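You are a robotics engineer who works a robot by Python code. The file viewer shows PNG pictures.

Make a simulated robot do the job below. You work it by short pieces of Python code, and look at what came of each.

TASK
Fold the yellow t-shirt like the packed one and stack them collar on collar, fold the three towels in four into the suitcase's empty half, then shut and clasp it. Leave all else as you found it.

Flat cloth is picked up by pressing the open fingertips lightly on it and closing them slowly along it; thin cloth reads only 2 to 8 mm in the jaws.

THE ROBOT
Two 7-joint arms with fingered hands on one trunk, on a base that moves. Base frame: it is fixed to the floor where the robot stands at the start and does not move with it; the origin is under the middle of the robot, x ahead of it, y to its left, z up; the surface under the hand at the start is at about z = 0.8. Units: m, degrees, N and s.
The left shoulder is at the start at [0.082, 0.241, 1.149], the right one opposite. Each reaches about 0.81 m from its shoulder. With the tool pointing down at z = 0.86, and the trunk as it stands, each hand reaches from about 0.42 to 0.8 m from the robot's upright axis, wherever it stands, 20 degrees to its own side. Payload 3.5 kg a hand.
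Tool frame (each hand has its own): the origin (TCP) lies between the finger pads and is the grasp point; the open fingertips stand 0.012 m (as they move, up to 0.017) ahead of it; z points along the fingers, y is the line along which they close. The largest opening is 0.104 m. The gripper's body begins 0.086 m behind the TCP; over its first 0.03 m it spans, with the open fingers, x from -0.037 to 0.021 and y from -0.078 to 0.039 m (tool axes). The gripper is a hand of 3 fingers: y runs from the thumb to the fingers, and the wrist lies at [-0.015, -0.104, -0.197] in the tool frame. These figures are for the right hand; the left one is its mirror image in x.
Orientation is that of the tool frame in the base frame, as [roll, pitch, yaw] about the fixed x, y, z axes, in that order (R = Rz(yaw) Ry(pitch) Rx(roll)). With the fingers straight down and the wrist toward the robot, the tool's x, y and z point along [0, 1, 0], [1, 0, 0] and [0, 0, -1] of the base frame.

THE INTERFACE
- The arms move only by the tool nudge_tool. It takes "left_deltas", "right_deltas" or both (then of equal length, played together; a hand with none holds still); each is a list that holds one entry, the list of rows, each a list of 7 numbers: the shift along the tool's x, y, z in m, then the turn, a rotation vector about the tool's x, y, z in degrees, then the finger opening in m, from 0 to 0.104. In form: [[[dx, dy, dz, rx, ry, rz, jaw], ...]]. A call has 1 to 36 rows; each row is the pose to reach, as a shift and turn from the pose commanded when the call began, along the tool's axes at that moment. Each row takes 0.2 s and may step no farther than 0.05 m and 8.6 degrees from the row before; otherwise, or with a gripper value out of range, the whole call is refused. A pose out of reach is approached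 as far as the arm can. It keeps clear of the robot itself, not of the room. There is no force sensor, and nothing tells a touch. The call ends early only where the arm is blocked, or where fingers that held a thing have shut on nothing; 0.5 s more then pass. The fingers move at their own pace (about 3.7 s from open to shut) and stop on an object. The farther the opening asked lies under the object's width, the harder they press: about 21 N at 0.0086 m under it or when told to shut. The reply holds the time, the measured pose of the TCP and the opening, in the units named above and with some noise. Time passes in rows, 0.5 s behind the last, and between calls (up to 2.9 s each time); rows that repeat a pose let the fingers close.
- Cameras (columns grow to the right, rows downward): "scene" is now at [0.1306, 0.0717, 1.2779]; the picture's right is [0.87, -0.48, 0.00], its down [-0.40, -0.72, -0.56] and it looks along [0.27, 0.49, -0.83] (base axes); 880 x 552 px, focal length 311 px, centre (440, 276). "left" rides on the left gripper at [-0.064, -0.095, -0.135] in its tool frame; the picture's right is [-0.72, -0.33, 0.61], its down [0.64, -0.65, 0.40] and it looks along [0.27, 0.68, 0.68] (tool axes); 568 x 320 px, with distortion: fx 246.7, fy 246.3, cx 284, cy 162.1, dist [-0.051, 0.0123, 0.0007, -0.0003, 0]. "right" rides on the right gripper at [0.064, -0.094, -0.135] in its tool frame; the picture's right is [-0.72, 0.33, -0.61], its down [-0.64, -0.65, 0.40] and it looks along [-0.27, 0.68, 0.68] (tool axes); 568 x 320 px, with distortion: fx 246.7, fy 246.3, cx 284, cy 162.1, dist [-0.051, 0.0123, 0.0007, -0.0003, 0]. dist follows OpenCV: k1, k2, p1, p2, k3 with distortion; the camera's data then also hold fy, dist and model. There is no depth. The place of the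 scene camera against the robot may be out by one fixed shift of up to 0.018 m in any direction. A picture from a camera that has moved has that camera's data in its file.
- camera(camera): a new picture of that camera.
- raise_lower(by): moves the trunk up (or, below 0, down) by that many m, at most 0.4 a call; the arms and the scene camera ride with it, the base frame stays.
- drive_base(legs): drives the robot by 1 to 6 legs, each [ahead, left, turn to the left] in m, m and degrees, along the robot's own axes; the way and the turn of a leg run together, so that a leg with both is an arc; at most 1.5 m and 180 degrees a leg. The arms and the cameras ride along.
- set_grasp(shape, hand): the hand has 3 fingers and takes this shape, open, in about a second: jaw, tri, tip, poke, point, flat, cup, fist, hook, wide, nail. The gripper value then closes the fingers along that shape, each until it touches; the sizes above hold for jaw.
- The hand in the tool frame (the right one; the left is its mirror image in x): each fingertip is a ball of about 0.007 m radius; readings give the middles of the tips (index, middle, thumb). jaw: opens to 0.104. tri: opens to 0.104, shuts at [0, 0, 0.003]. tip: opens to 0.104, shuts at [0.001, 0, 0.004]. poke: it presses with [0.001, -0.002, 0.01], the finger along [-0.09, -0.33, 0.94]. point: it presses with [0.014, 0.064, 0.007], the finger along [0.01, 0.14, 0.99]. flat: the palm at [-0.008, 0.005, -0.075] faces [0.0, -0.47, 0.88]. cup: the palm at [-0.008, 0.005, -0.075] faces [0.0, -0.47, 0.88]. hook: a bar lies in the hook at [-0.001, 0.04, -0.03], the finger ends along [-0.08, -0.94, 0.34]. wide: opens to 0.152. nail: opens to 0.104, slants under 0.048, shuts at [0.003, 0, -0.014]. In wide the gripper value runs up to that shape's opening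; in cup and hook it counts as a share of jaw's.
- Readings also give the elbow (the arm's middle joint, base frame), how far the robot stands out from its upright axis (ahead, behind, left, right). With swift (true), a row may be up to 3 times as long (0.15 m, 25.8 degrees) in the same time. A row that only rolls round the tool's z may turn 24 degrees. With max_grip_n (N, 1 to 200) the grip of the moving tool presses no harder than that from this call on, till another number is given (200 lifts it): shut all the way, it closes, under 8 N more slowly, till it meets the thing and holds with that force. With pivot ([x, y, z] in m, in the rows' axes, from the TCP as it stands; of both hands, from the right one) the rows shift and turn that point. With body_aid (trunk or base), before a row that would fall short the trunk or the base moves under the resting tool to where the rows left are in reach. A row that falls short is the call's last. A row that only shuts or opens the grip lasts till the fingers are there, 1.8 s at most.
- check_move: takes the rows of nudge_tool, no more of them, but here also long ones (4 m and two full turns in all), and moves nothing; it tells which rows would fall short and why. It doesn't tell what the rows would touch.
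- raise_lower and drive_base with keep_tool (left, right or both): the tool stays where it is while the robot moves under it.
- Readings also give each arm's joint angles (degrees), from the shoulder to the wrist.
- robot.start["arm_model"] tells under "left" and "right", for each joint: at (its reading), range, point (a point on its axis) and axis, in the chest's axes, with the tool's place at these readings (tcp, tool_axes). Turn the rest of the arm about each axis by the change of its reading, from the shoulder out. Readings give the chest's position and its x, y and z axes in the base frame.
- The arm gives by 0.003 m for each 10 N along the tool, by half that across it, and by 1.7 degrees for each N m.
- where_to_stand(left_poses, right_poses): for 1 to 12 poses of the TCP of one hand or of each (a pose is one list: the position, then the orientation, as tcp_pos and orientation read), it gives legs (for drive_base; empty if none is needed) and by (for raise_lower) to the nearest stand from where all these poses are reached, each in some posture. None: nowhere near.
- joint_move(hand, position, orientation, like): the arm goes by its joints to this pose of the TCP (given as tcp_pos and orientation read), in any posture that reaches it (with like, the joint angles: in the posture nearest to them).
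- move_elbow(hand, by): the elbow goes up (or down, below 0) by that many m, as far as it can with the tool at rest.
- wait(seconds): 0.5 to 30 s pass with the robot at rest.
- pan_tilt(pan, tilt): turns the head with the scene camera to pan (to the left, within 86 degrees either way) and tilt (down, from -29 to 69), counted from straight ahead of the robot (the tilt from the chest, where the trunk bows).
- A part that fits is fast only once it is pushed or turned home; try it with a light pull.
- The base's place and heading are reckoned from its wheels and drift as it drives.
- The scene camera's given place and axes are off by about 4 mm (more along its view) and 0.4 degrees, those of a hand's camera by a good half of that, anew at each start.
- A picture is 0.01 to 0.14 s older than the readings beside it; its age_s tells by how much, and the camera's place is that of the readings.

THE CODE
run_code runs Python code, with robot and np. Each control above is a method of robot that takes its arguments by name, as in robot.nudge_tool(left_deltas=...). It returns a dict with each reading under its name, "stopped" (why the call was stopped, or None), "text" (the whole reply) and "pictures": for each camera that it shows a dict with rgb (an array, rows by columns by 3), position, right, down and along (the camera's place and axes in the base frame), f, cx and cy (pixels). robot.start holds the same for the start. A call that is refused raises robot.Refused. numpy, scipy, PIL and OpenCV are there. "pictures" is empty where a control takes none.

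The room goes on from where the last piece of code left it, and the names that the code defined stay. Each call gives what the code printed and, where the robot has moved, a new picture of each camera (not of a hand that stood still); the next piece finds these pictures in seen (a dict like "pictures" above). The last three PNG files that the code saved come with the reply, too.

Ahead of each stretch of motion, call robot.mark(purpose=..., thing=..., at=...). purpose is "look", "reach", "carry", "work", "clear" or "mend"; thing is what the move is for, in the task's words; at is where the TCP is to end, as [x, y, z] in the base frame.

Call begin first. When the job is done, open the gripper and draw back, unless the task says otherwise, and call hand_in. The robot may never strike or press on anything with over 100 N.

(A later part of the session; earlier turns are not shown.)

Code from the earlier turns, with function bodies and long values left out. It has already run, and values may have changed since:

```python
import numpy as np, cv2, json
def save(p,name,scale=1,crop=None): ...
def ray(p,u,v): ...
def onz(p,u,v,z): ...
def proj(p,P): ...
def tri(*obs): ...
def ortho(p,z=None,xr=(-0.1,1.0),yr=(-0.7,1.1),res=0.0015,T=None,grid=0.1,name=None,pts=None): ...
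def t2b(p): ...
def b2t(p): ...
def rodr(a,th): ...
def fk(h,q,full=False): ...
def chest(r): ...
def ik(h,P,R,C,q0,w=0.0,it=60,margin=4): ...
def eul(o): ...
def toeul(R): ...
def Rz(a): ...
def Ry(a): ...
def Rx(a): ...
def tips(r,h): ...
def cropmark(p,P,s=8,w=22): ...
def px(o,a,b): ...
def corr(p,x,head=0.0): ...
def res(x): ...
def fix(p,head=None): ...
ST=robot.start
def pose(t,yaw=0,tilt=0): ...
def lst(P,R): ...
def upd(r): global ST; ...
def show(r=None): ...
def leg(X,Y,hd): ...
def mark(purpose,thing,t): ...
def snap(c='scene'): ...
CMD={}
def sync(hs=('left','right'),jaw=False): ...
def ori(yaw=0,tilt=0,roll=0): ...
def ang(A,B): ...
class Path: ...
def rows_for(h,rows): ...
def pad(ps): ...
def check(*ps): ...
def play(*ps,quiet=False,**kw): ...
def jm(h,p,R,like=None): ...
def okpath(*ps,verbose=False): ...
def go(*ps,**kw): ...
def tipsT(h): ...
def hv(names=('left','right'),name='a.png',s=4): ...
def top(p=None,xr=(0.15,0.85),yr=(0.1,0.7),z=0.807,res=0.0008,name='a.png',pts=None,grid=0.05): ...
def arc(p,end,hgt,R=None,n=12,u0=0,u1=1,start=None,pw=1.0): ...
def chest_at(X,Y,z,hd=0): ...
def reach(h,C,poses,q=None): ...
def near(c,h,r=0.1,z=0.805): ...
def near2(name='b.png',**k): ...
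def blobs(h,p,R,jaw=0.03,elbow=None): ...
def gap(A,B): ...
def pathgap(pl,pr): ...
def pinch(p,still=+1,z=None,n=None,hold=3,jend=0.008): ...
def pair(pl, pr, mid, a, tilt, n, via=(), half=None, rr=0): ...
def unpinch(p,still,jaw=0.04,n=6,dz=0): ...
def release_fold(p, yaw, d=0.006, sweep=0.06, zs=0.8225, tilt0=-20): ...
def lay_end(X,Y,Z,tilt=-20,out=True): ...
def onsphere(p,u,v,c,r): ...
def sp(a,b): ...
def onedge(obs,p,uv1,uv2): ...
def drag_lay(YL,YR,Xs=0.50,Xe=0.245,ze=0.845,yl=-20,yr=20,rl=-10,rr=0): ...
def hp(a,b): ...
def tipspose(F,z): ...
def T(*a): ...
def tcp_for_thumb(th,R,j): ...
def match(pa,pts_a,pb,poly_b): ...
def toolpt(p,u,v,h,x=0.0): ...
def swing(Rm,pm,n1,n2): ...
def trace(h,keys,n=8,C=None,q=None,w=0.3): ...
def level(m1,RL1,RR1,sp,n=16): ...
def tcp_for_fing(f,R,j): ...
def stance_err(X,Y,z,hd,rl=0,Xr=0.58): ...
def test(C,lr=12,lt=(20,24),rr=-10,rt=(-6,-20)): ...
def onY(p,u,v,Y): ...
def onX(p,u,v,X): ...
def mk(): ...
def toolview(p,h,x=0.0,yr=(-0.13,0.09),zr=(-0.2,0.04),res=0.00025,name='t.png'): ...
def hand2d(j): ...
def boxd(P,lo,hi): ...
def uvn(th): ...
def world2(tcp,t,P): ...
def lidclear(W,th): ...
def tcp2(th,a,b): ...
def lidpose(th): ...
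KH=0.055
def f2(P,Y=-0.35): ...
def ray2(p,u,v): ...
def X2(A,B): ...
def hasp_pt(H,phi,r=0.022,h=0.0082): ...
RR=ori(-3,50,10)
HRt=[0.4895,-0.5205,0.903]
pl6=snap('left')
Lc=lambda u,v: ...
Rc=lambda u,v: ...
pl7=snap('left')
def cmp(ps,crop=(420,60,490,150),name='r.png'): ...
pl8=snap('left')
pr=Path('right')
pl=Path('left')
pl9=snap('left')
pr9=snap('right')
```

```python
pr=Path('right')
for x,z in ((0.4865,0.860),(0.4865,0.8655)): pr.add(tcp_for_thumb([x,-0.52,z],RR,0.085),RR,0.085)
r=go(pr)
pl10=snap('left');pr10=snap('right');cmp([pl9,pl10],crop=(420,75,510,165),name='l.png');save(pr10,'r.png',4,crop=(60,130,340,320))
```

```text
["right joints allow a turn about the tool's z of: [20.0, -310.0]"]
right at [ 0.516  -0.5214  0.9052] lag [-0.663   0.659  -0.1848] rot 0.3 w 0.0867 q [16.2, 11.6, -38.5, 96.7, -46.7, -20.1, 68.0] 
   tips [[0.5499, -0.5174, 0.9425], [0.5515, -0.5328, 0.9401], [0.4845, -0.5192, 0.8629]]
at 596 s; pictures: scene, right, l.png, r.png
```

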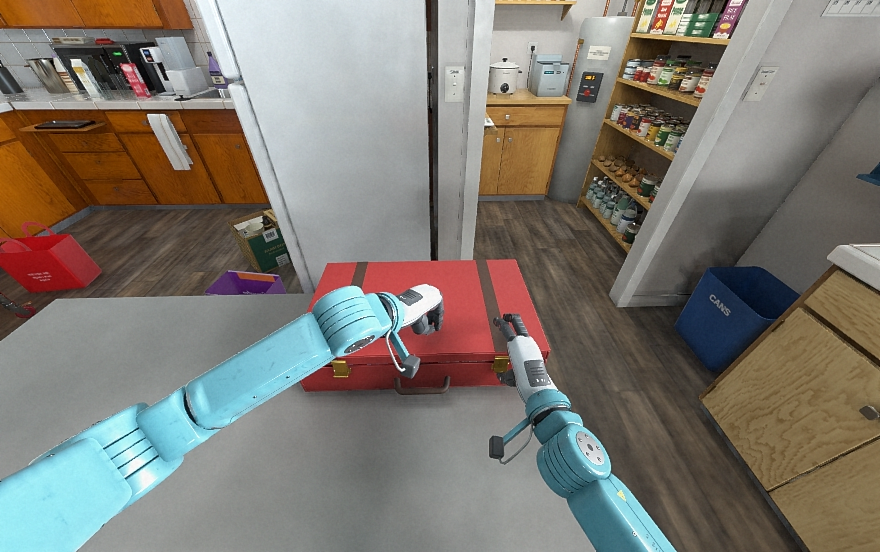

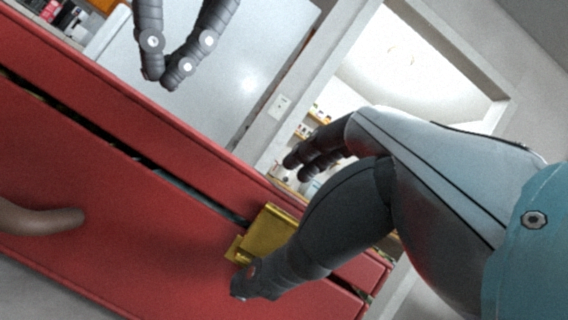

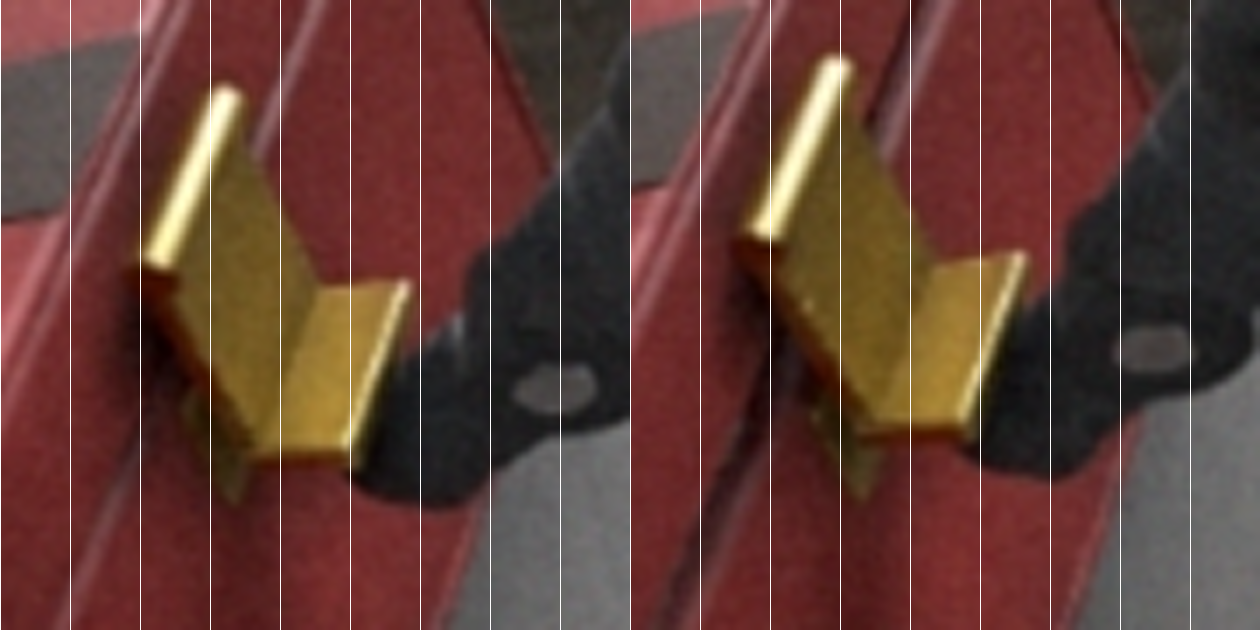

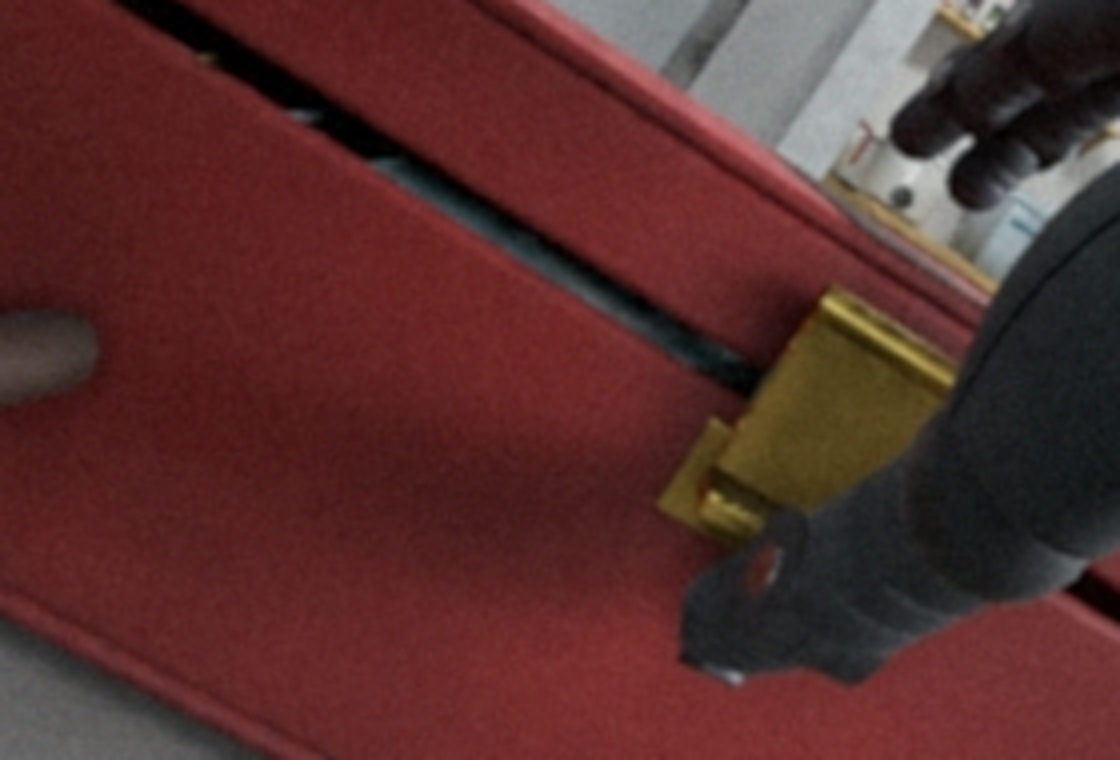

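```python
pr=Path('right')
for x,z in ((0.487,0.868),(0.487,0.871)): pr.add(tcp_for_thumb([x,-0.52,z],RR,0.085),RR,0.085)
r=go(pr)
pl11=snap('left');pr11=snap('right');cmp([pl9,pl10,pl11],crop=(425,70,495,160),name='l.png');save(pr11,'r.png',4,crop=(60,130,340,320))
```

```text
["right joints allow a turn about the tool's z of: [20.0, -310.0]"]
right at [ 0.5155 -0.5215  0.91  ] lag [-1.6487  0.5399 -0.8848] rot 0.2 w 0.0854 q [16.8, 12.5, -39.4, 97.7, -44.9, -21.5, 67.2] 
   tips [[0.5496, -0.5174, 0.9472], [0.5512, -0.5329, 0.9447], [0.4848, -0.519, 0.8693]]
at 597 s; pictures: scene, right, l.png, r.png
```

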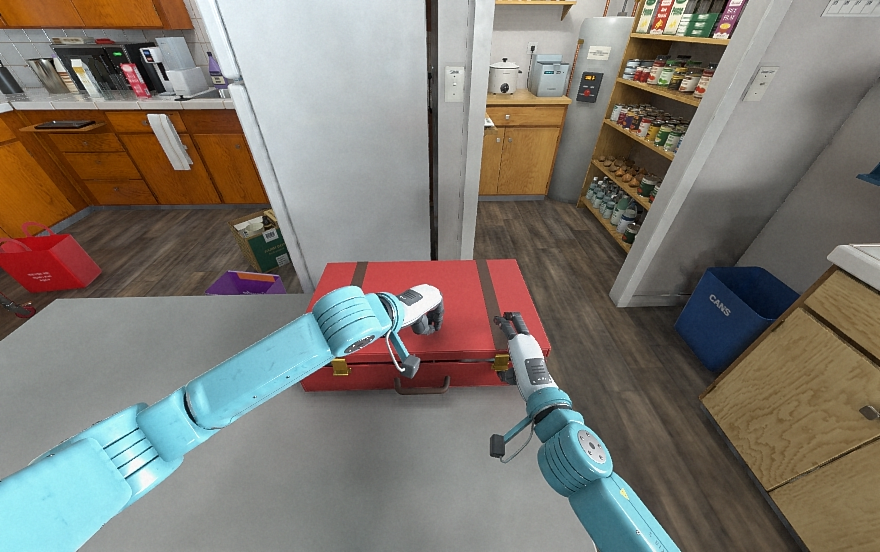

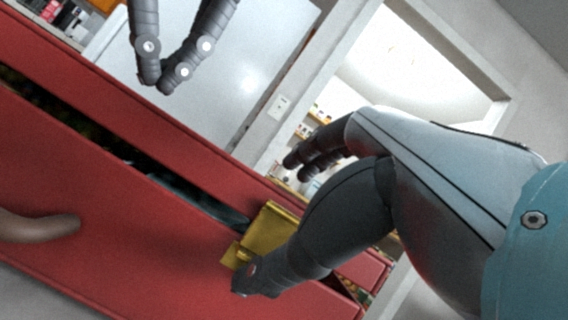

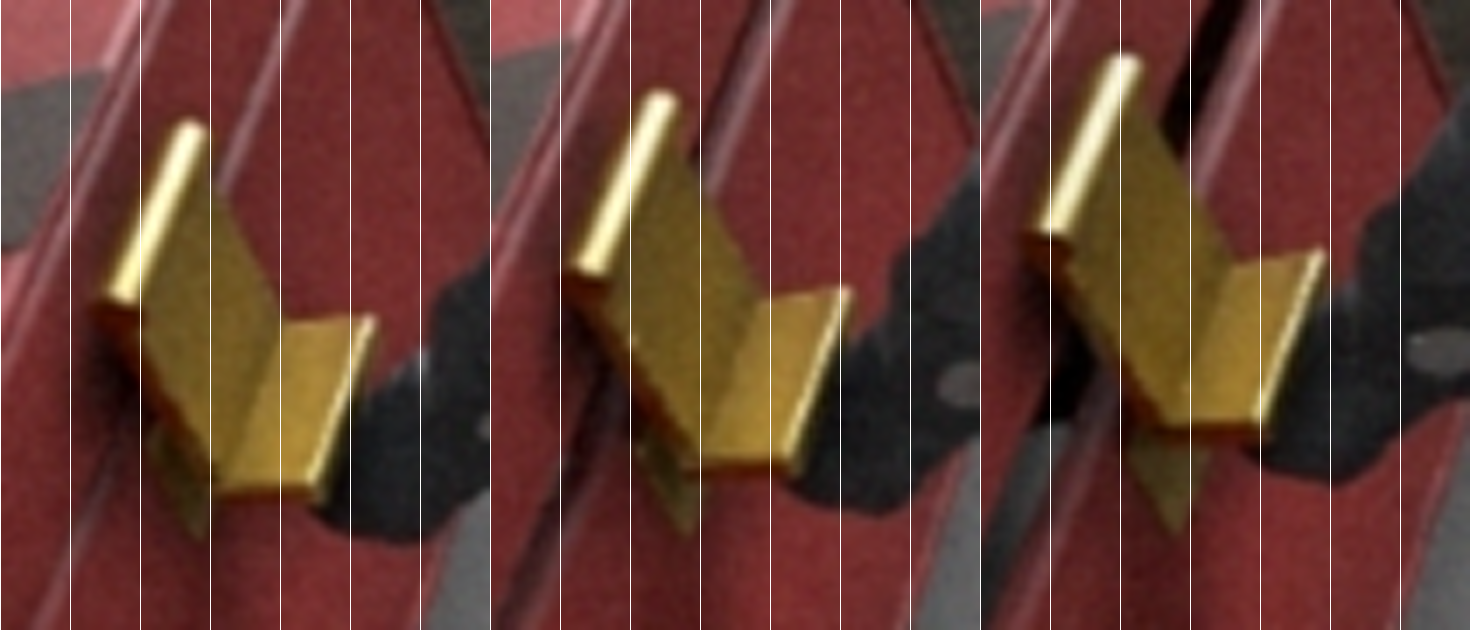

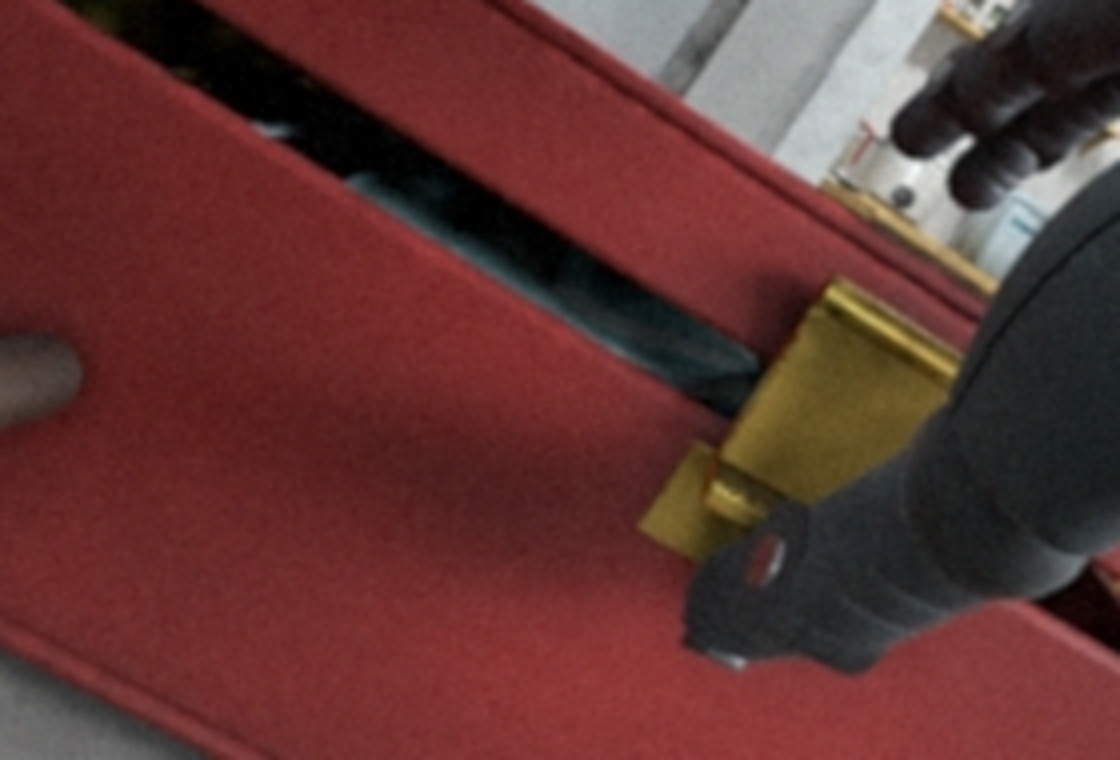

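```python
def sideview(p,P0,res=0.0001,xr=(-0.016,0.012),zr=(-0.042,0.014)):
    ex=np.array([1,-KH,0]);ex/=np.linalg.norm(ex)
    xs=np.arange(xr[0],xr[1],res);zs=np.arange(zr[1],zr[0],-res);Xg,Zg=np.meshgrid(xs,zs)
    W=np.array(P0)+Xg[...,None]*ex+Zg[...,None]*np.array([0,0,1.])
    Wb=W@Rz(23.1).T
    uv=proj(p,Wb).astype(np.float32);im=cv2.remap(p['rgb'],uv[...,0],uv[...,1],cv2.INTER_CUBIC)
    im=np.clip((im/255.)**0.7*255,0,255).astype(np.uint8).copy()
    for x in np.arange(-0.015,0.012,0.005): c=int((x-xr[0])/res);cv2.line(im,(c,0),(c,im.shape[0]),(0,255,255) if abs(x)<1e-6 else (255,255,255),1)
    return im
P0=[0.4908,-0.5077,0.9025]
im=np.hstack([sideview(p,P0) for p in (pl6,pl7,pl8,pl9,pl11)]);save(im,'l.png')
print(t2b([1,0,0]),Rz(23.1)@[1,0,0])
```

```text
[0.9198 0.3923 0.    ] [0.9198 0.3923 0.    ]
at 597 s; pictures: l.png
```

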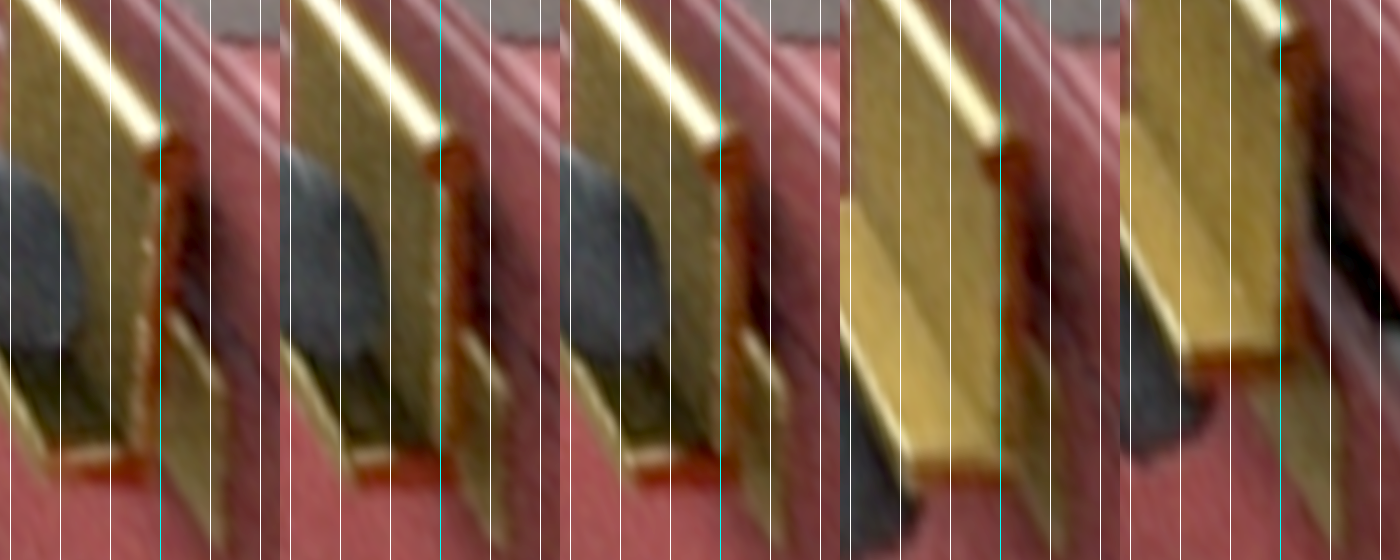

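```python
pr=Path('right');pl=Path('left')
for x,z in ((0.4865,0.8745),(0.4865,0.878)): pr.add(tcp_for_thumb([x,-0.52,z],RR,0.085),RR,0.085)
pl.add([0.545,-0.392,0.947])
r=go(pl,pr)
pl12=snap('left');pr12=snap('right');save(pr12,'r.png',4,crop=(60,130,340,320))
im=np.hstack([sideview(p,P0,zr=(-0.042,0.03)) for p in (pl9,pl10,pl11,pl12)]);save(im,'l.png')
```

```text
["left joints allow a turn about the tool's z of: [210.0, -100.0]", "right joints allow a turn about the tool's z of: [20.0, -310.0]"]
left at [ 0.5445 -0.3919  0.948 ] lag [-0.5192  0.0543  1.    ] rot 0.3 w 0.0 q [39.0, 33.8, -43.4, 114.0, 20.7, -62.9, 33.6] 
   tips [[0.5455, -0.4, 0.946], [0.5533, -0.3854, 0.9444], [0.5422, -0.3892, 0.9451]]
right at [ 0.5155 -0.5215  0.9176] lag [-1.1487  0.5399 -0.2848] rot 0.3 w 0.0851 q [17.7, 13.3, -40.3, 99.2, -42.9, -23.2, 66.2] 
   tips [[0.5495, -0.5175, 0.9549], [0.5511, -0.5329, 0.9524], [0.486, -0.5189, 0.8771]]
at 598 s; pictures: scene, right, left, r.png, l.png
```

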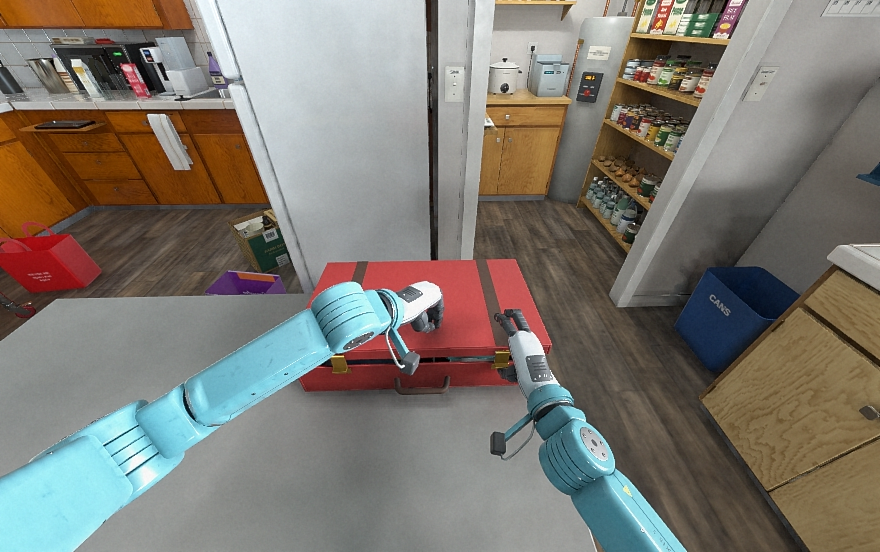

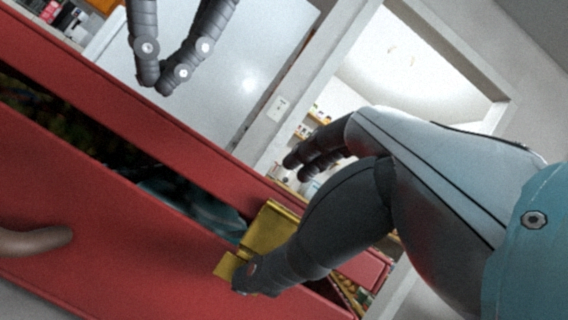

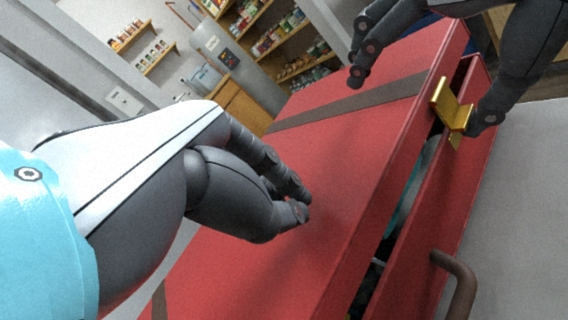

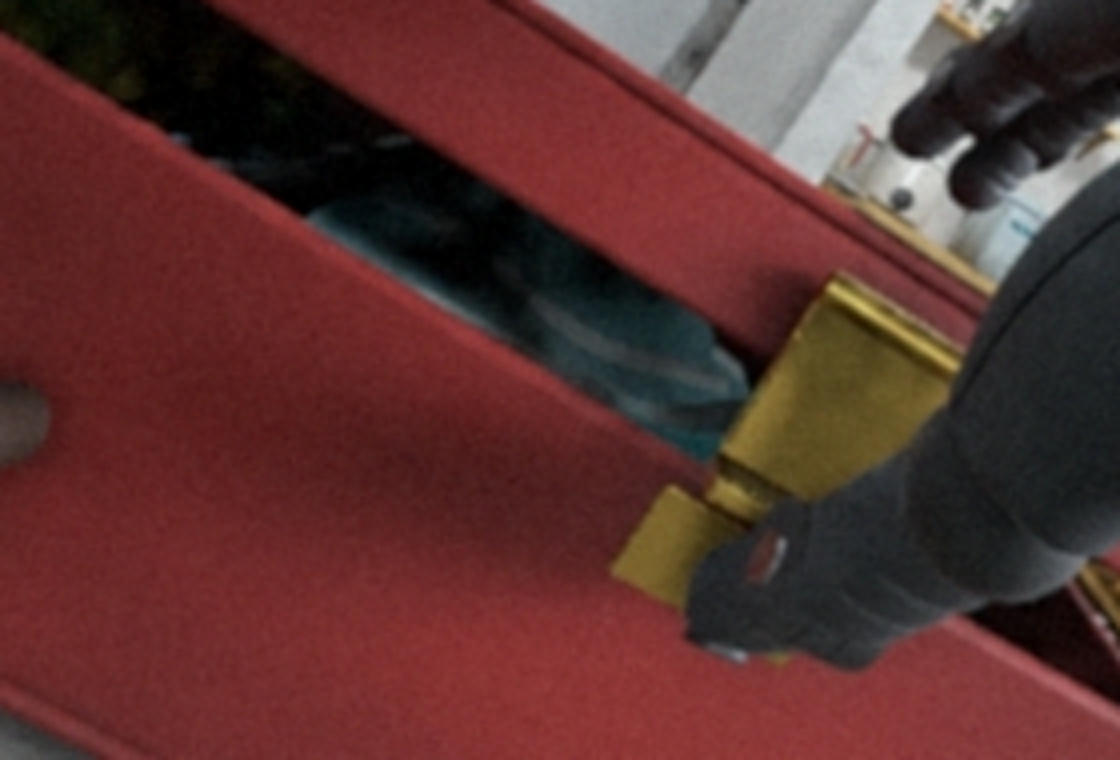

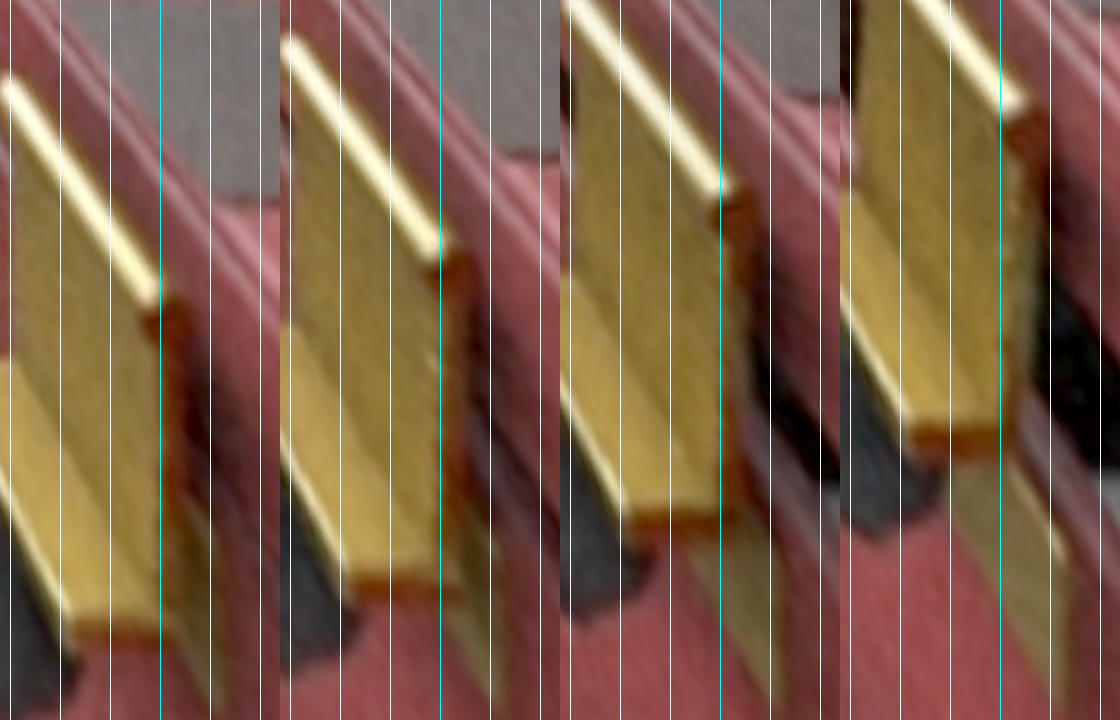

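```python
JW=0.085
pr=Path('right');pl=Path('left')
for z in (0.872,0.865,0.859,0.857,0.857,0.857): pr.add(tcp_for_thumb([0.4865,-0.52,z],RR,JW),RR,JW)
for z in (0.945,0.94,0.932,0.924,0.918,0.913): pl.add([0.545,-0.392,z])
HR2=[0.4905,-0.5205,0.9025]
for phi in (0,4,10,18,26,33): pr.add(tcp_for_thumb(hasp_pt(HR2,phi,r=0.0395,h=0.004),RR,JW),RR,JW)
mark('mend','right clasp of the suitcase',pr.last[0])
r=go(pl,pr)
pl13=snap('left');pr13=snap('right');save(pl13,'l2.png',6,crop=(400,60,568,200))
im=np.hstack([sideview(p,P0,xr=(-0.04,0.012)) for p in (pl9,pl13)]);save(im,'l.png')
```

```text
["left joints allow a turn about the tool's z of: [210.0, -110.0]", "right joints allow a turn about the tool's z of: [20.0, -310.0]"]
left at [ 0.5459 -0.3931  0.9234] lag [ 0.9403 -1.1118 10.4   ] rot 1.0 w 0.0 q [36.7, 33.7, -44.9, 111.2, 17.5, -57.8, 34.3] 
   tips [[0.5472, -0.4006, 0.9216], [0.5543, -0.385, 0.9203], [0.5475, -0.3931, 0.9247]]
right at [ 0.4953 -0.5208  0.9118] lag [-0.5294  0.3727  0.3642] rot 0.3 w 0.0872 q [13.3, 13.6, -38.8, 102.0, -45.1, -22.0, 65.9] 
   tips [[0.5291, -0.5168, 0.9492], [0.5307, -0.5322, 0.9467], [0.4644, -0.5184, 0.8711]]
at 601 s; pictures: scene, right, left, l2.png, l.png
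```

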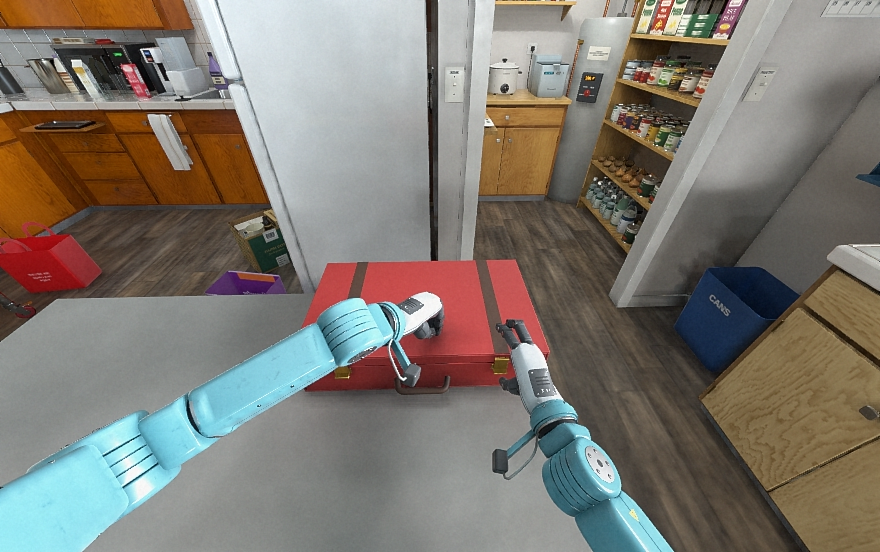

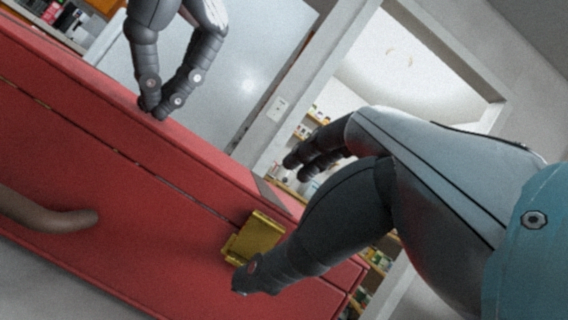

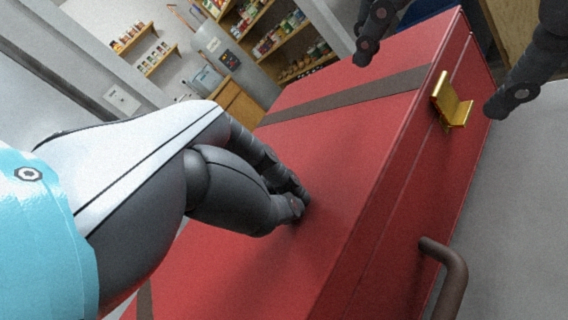

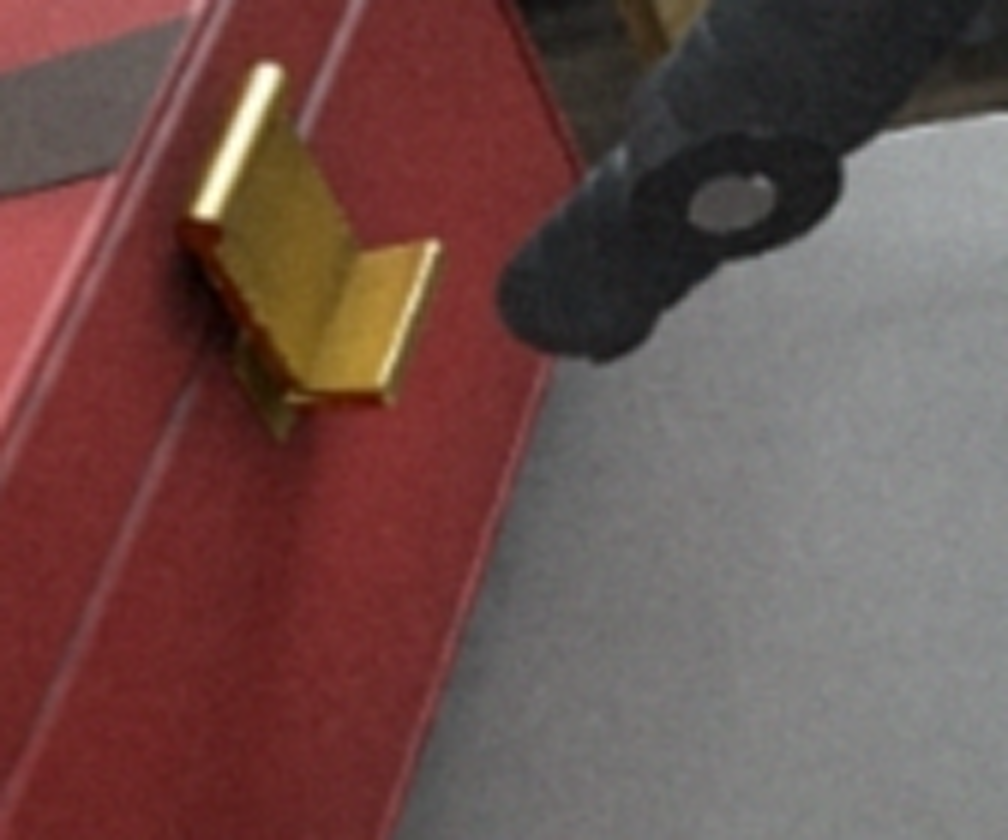

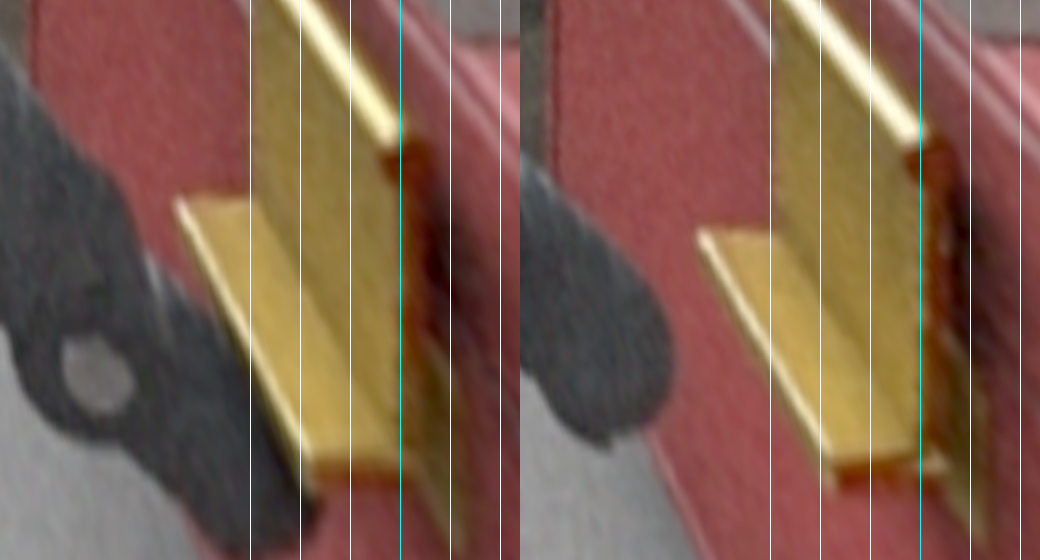

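```python
pr=Path('right');pl=Path('left')
J2=0.07
pr.add(tcp_for_thumb([0.466,-0.52,0.880],RR,0.078),RR,0.078).add(tcp_for_thumb([0.474,-0.52,0.883],RR,J2),RR,J2).add(tcp_for_thumb([0.482,-0.52,0.8815],RR,J2),RR,J2)
b=tcp_for_thumb(hasp_pt(HRt,0,h=0.006),RR,J2)
for dx in (0.006,0.012,0.018): pr.add(b+np.array([dx,-dx*0.05,-dx*0.2]))
pl.hold(2).add([0.545,-0.392,0.910]).add([0.545,-0.392,0.908])
mark('mend','right clasp of the suitcase',pr.last[0])
def play_soft(*ps):
    n=pad(ps)
    r=upd(robot.nudge_tool(**{p.h+'_deltas':[rows_for(p.h,p.rows)] for p in ps}))
    for p in ps:
        CMD[p.h]=p.rows[-1];lag=b2t(r[p.h+'_tcp_pos'])-CMD[p.h][0];Rt=np.array([b2t(CMD[p.h][1][:,i]) for i in range(3)]).T
        F=Rt@(-(Rt.T@lag)*np.array([1/0.00015,1/0.00015,1/0.0003]))
        print(p.h,'lag',(lag*1000).round(1),'F',F.round(0),'w',r[p.h+'_width'],'thumb',tipsT(p.h)[2])
    print('stopped',r['stopped']);return r
r=play_soft(pl,pr)
pl14=snap('left');pr14=snap('right')
im=np.hstack([sideview(p,P0) for p in (pl8,pl13,pl14)]);save(im,'l.png')
```

```text
left lag [-0.1  0.1 14.8] F [-11.   8. -54.] w 0.0 thumb [ 0.5472 -0.3927  0.9235]
right lag [-14.4   3.5   6.1] F [ 60. -30. -10.] w 0.0722 thumb [ 0.4795 -0.5188  0.8799]
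stopped None
at 603 s; pictures: scene, right, l.png
```

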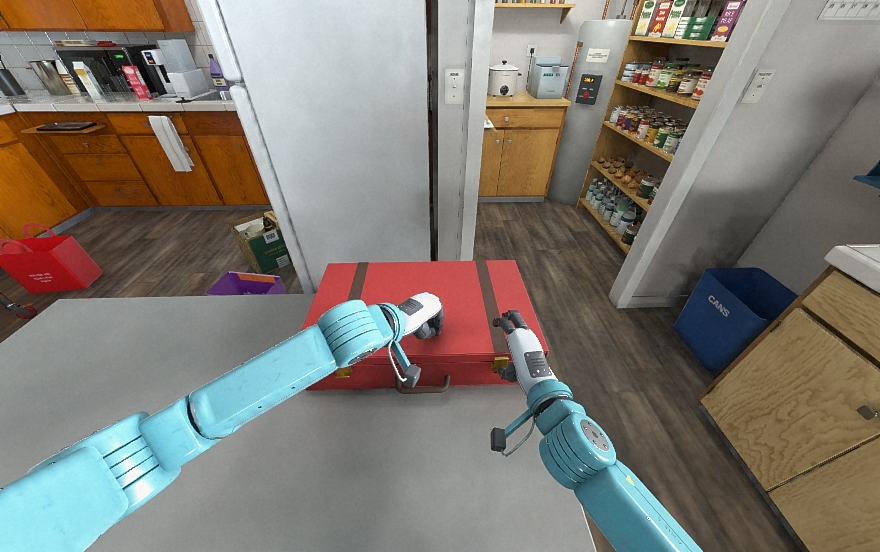

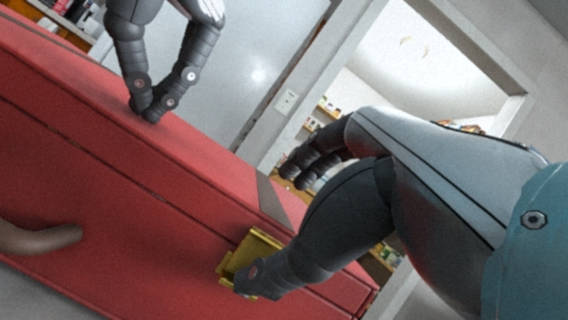

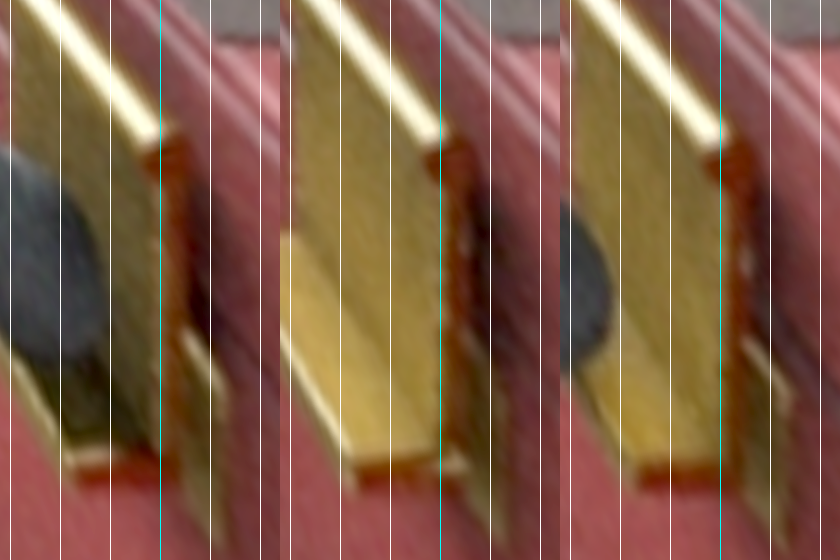

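```python
pr=Path('right');pl=Path('left')
for x,z,j in ((0.486,0.880,0.07),(0.474,0.880,0.07),(0.466,0.874,0.075),(0.466,0.864,0.08),(0.473,0.856,0.085),(0.485,0.856,0.085),(0.4865,0.860,0.085),(0.4865,0.8645,0.085)):
    pr.add(tcp_for_thumb([x,-0.52,z],RR,j),RR,j)
pl.hold(1).add([0.545,-0.392,0.918]).add([0.545,-0.392,0.93]).add([0.545,-0.392,0.94])
mark('work','right clasp of the suitcase (light pull)',pr.last[0])
r=play_soft(pl,pr)
pl15=snap('left');pr15=snap('right');save(pr15,'r.png',4,crop=(60,130,340,320))
im=np.hstack([sideview(p,P0) for p in (pl9,pl10,pl15)]);save(im,'l.png')
```

```text
left lag [-0.1 -0.1  1.1] F [-0.  2. -4.] w 0.0 thumb [ 0.5443 -0.3901  0.9396]
right lag [ 0.2  0.7 -0.3] F [-0. -5.  1.] w 0.0864 thumb [ 0.4858 -0.5194  0.861 ]
stopped None
at 605 s; pictures: scene, right, left, r.png, l.png
```

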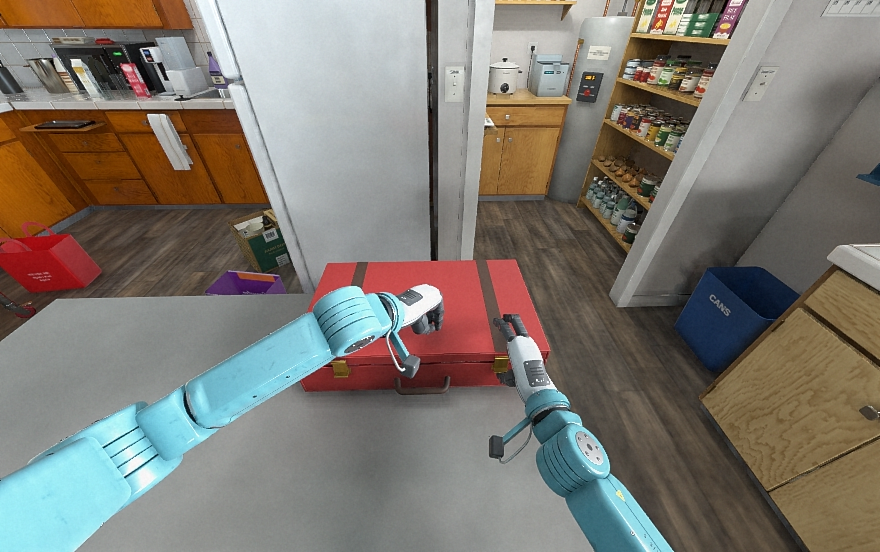

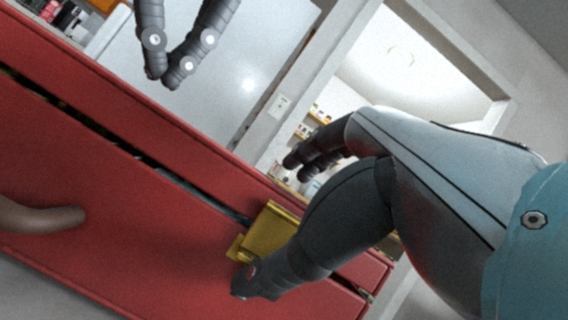

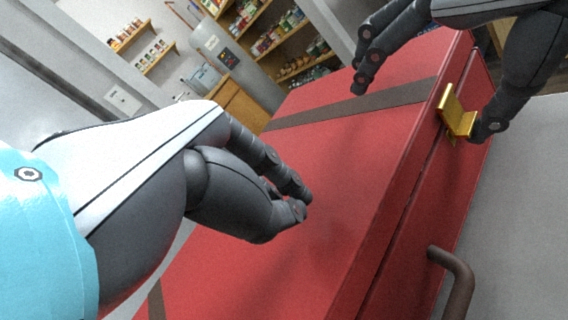

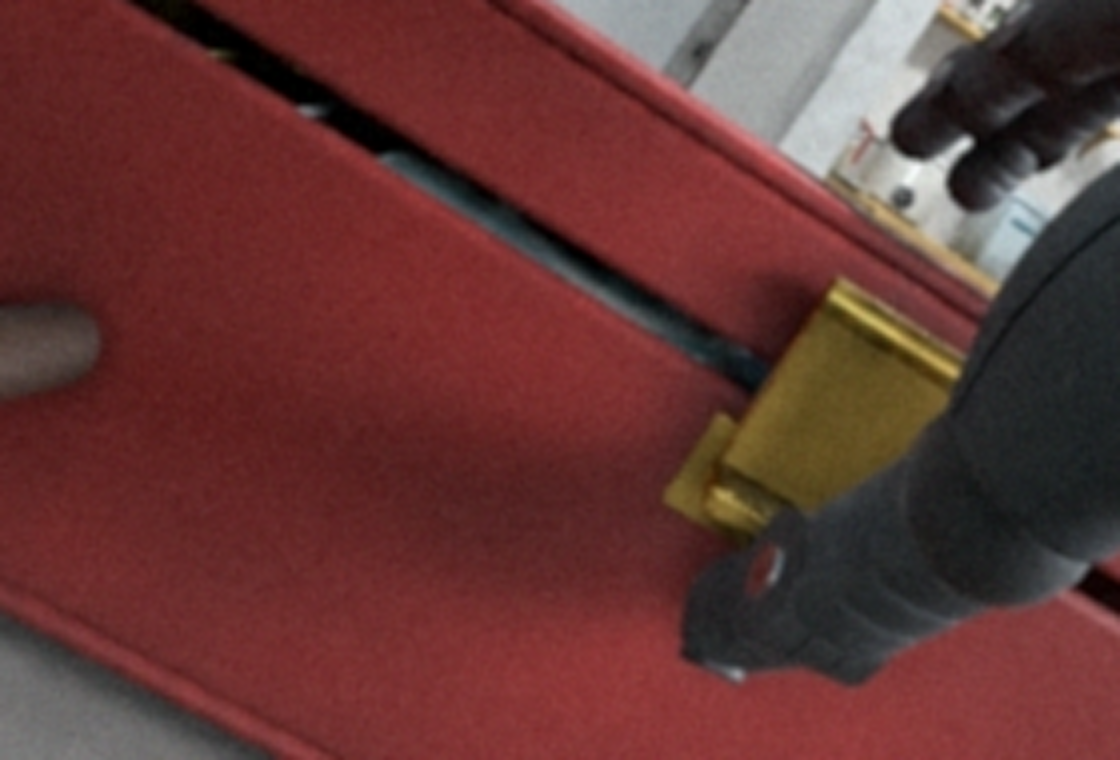

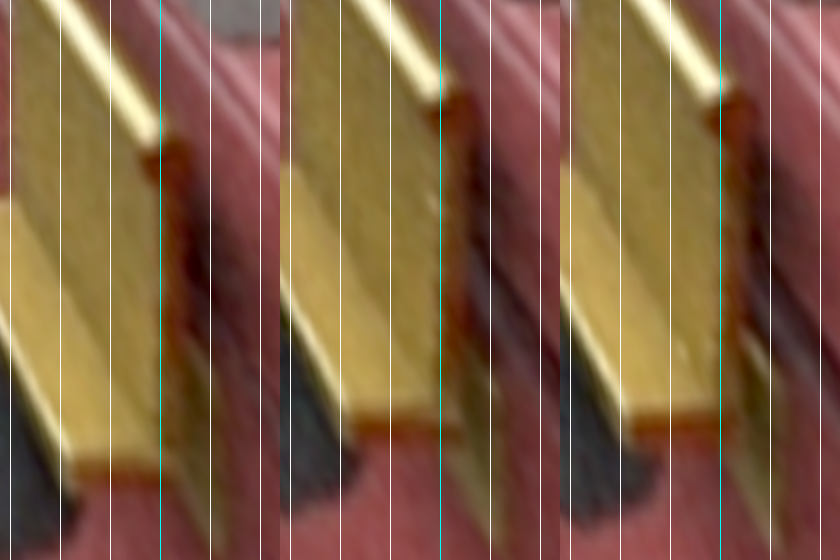

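```python
R7=ori(-3,68,10);L7=ori(-3,68,-10);J7=0.064
C=chest(ST)
reach('right',C,[(tcp_for_thumb([0.486,-0.52,0.856],R7,J7),R7),(tcp_for_thumb([0.455,-0.52,0.885],R7,J7),R7)])
for h,R,Y,X in(('right',R7,-0.52,0.486),('left',L7,-0.22,0.503)):
    p=t2b(tcp_for_thumb([X,Y,0.856],R,J7));s=1 if h=='right' else -1
    print(h,'wrist',b2t(p+R@[-0.015*s,-0.104,-0.197]),'cam',b2t(p+R@[0.064*s,-0.094,-0.135]),'finger',b2t(p+R@[0,J7/2+0.007,0.004]),'thumb MCP',b2t(p+R@[0,-0.048,-0.047]))
q=np.array([-15.0,26.2,-10.9,120.9,-57.7,-28.1,84.0])
for X,z in((0.503,0.856),(0.47,0.885)):
    q,e,el=ik('left',t2b(tcp_for_thumb([X,-0.22,z],L7,J7)),L7,C,q,w=0);print(q.round(0),e,b2t(el))
```

```text
right [ 0.4985 -0.5211  0.8935] [  5.  -3. -20.  83.  -6.  22.   7.] err 0.000 elbow [ 0.01 -0.58  0.93]
right [ 0.4675 -0.5211  0.9225] [ -0.   3. -25.  96.  10.  16.  -7.] err 0.000 elbow [-0.03 -0.6   0.93]
right wrist [ 0.2798 -0.5587  0.8688] cam [ 0.332  -0.4727  0.8604] finger [ 0.5167 -0.5214  0.9282] thumb MCP [ 0.4372 -0.5261  0.8664]
left wrist [ 0.302  -0.16    0.8688] cam [ 0.3449 -0.2509  0.8604] finger [ 0.5337 -0.2219  0.9282] thumb MCP [ 0.4551 -0.2089  0.8664]
[ -13.   25.  -17.  103. -120.  -39.  140.] 1.0645115558690652e-08 [ 0.0879 -0.0044  0.9606]
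[ -21.   24.  -14.  113. -118.  -37.  134.] 2.0460979548184798e-07 [0.0536 0.0035 0.9708]
at 605 s; pictures: none, as the robot has not moved
```

```python
R7=ori(-3,63,10);L7=ori(-3,63,-10);J7=0.068
pr=Path('right');pl=Path('left')
for x,z,t,j in ((0.485,0.857,50,0.085),(0.481,0.854,54,0.08),(0.480,0.854,59,0.074),(0.483,0.854,63,J7),(0.4875,0.855,63,J7),(0.4875,0.858,63,J7)):
    R=ori(-3,t,10);pr.add(tcp_for_thumb([x,-0.52,z],R,j),R,j)
for z in (0.938,0.932,0.925,0.919,0.914,0.911): pl.add([0.545,-0.392,z])
pr.add(tcp_for_thumb([0.4875,-0.52,0.864],R7,J7))
for phi,rr in ((0,0.0345),(4,0.034),(9,0.034),(16,0.035),(25,0.037),(35,0.039),(45,0.040)): pr.add(tcp_for_thumb(hasp_pt(HR2,phi,r=rr,h=0.003),R7,J7))
print(okpath(pl,pr,verbose=True))
mark('mend','right clasp of the suitcase',pr.last[0])
r=play_soft(pl,pr);print(r['right_joint angles'],b2t(r['right_elbow']))
pl16=snap('left');pr16=snap('right');save(pl16,'l2.png',6,crop=(400,60,568,200))
im=np.hstack([sideview(p,P0,xr=(-0.04,0.012)) for p in (pl13,pl16)]);save(im,'l.png')
```

```text
14 rows: every row is in reach
True
left lag [ 1.6 -1.6 11.7] F [-19.  17. -45.] w 0.0 thumb [ 0.5489 -0.394   0.924 ]
right lag [-0.6  0.2  0.6] F [ 2. -1. -3.] w 0.0669 thumb [ 0.4605 -0.5179  0.8774]
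stopped None
[10.5, 16.1, -42.5, 97.2, -103.2, -23.7, 120.9] [ 0.0035 -0.6723  0.939 ]
at 609 s; pictures: scene, right, left, l2.png, l.png
```

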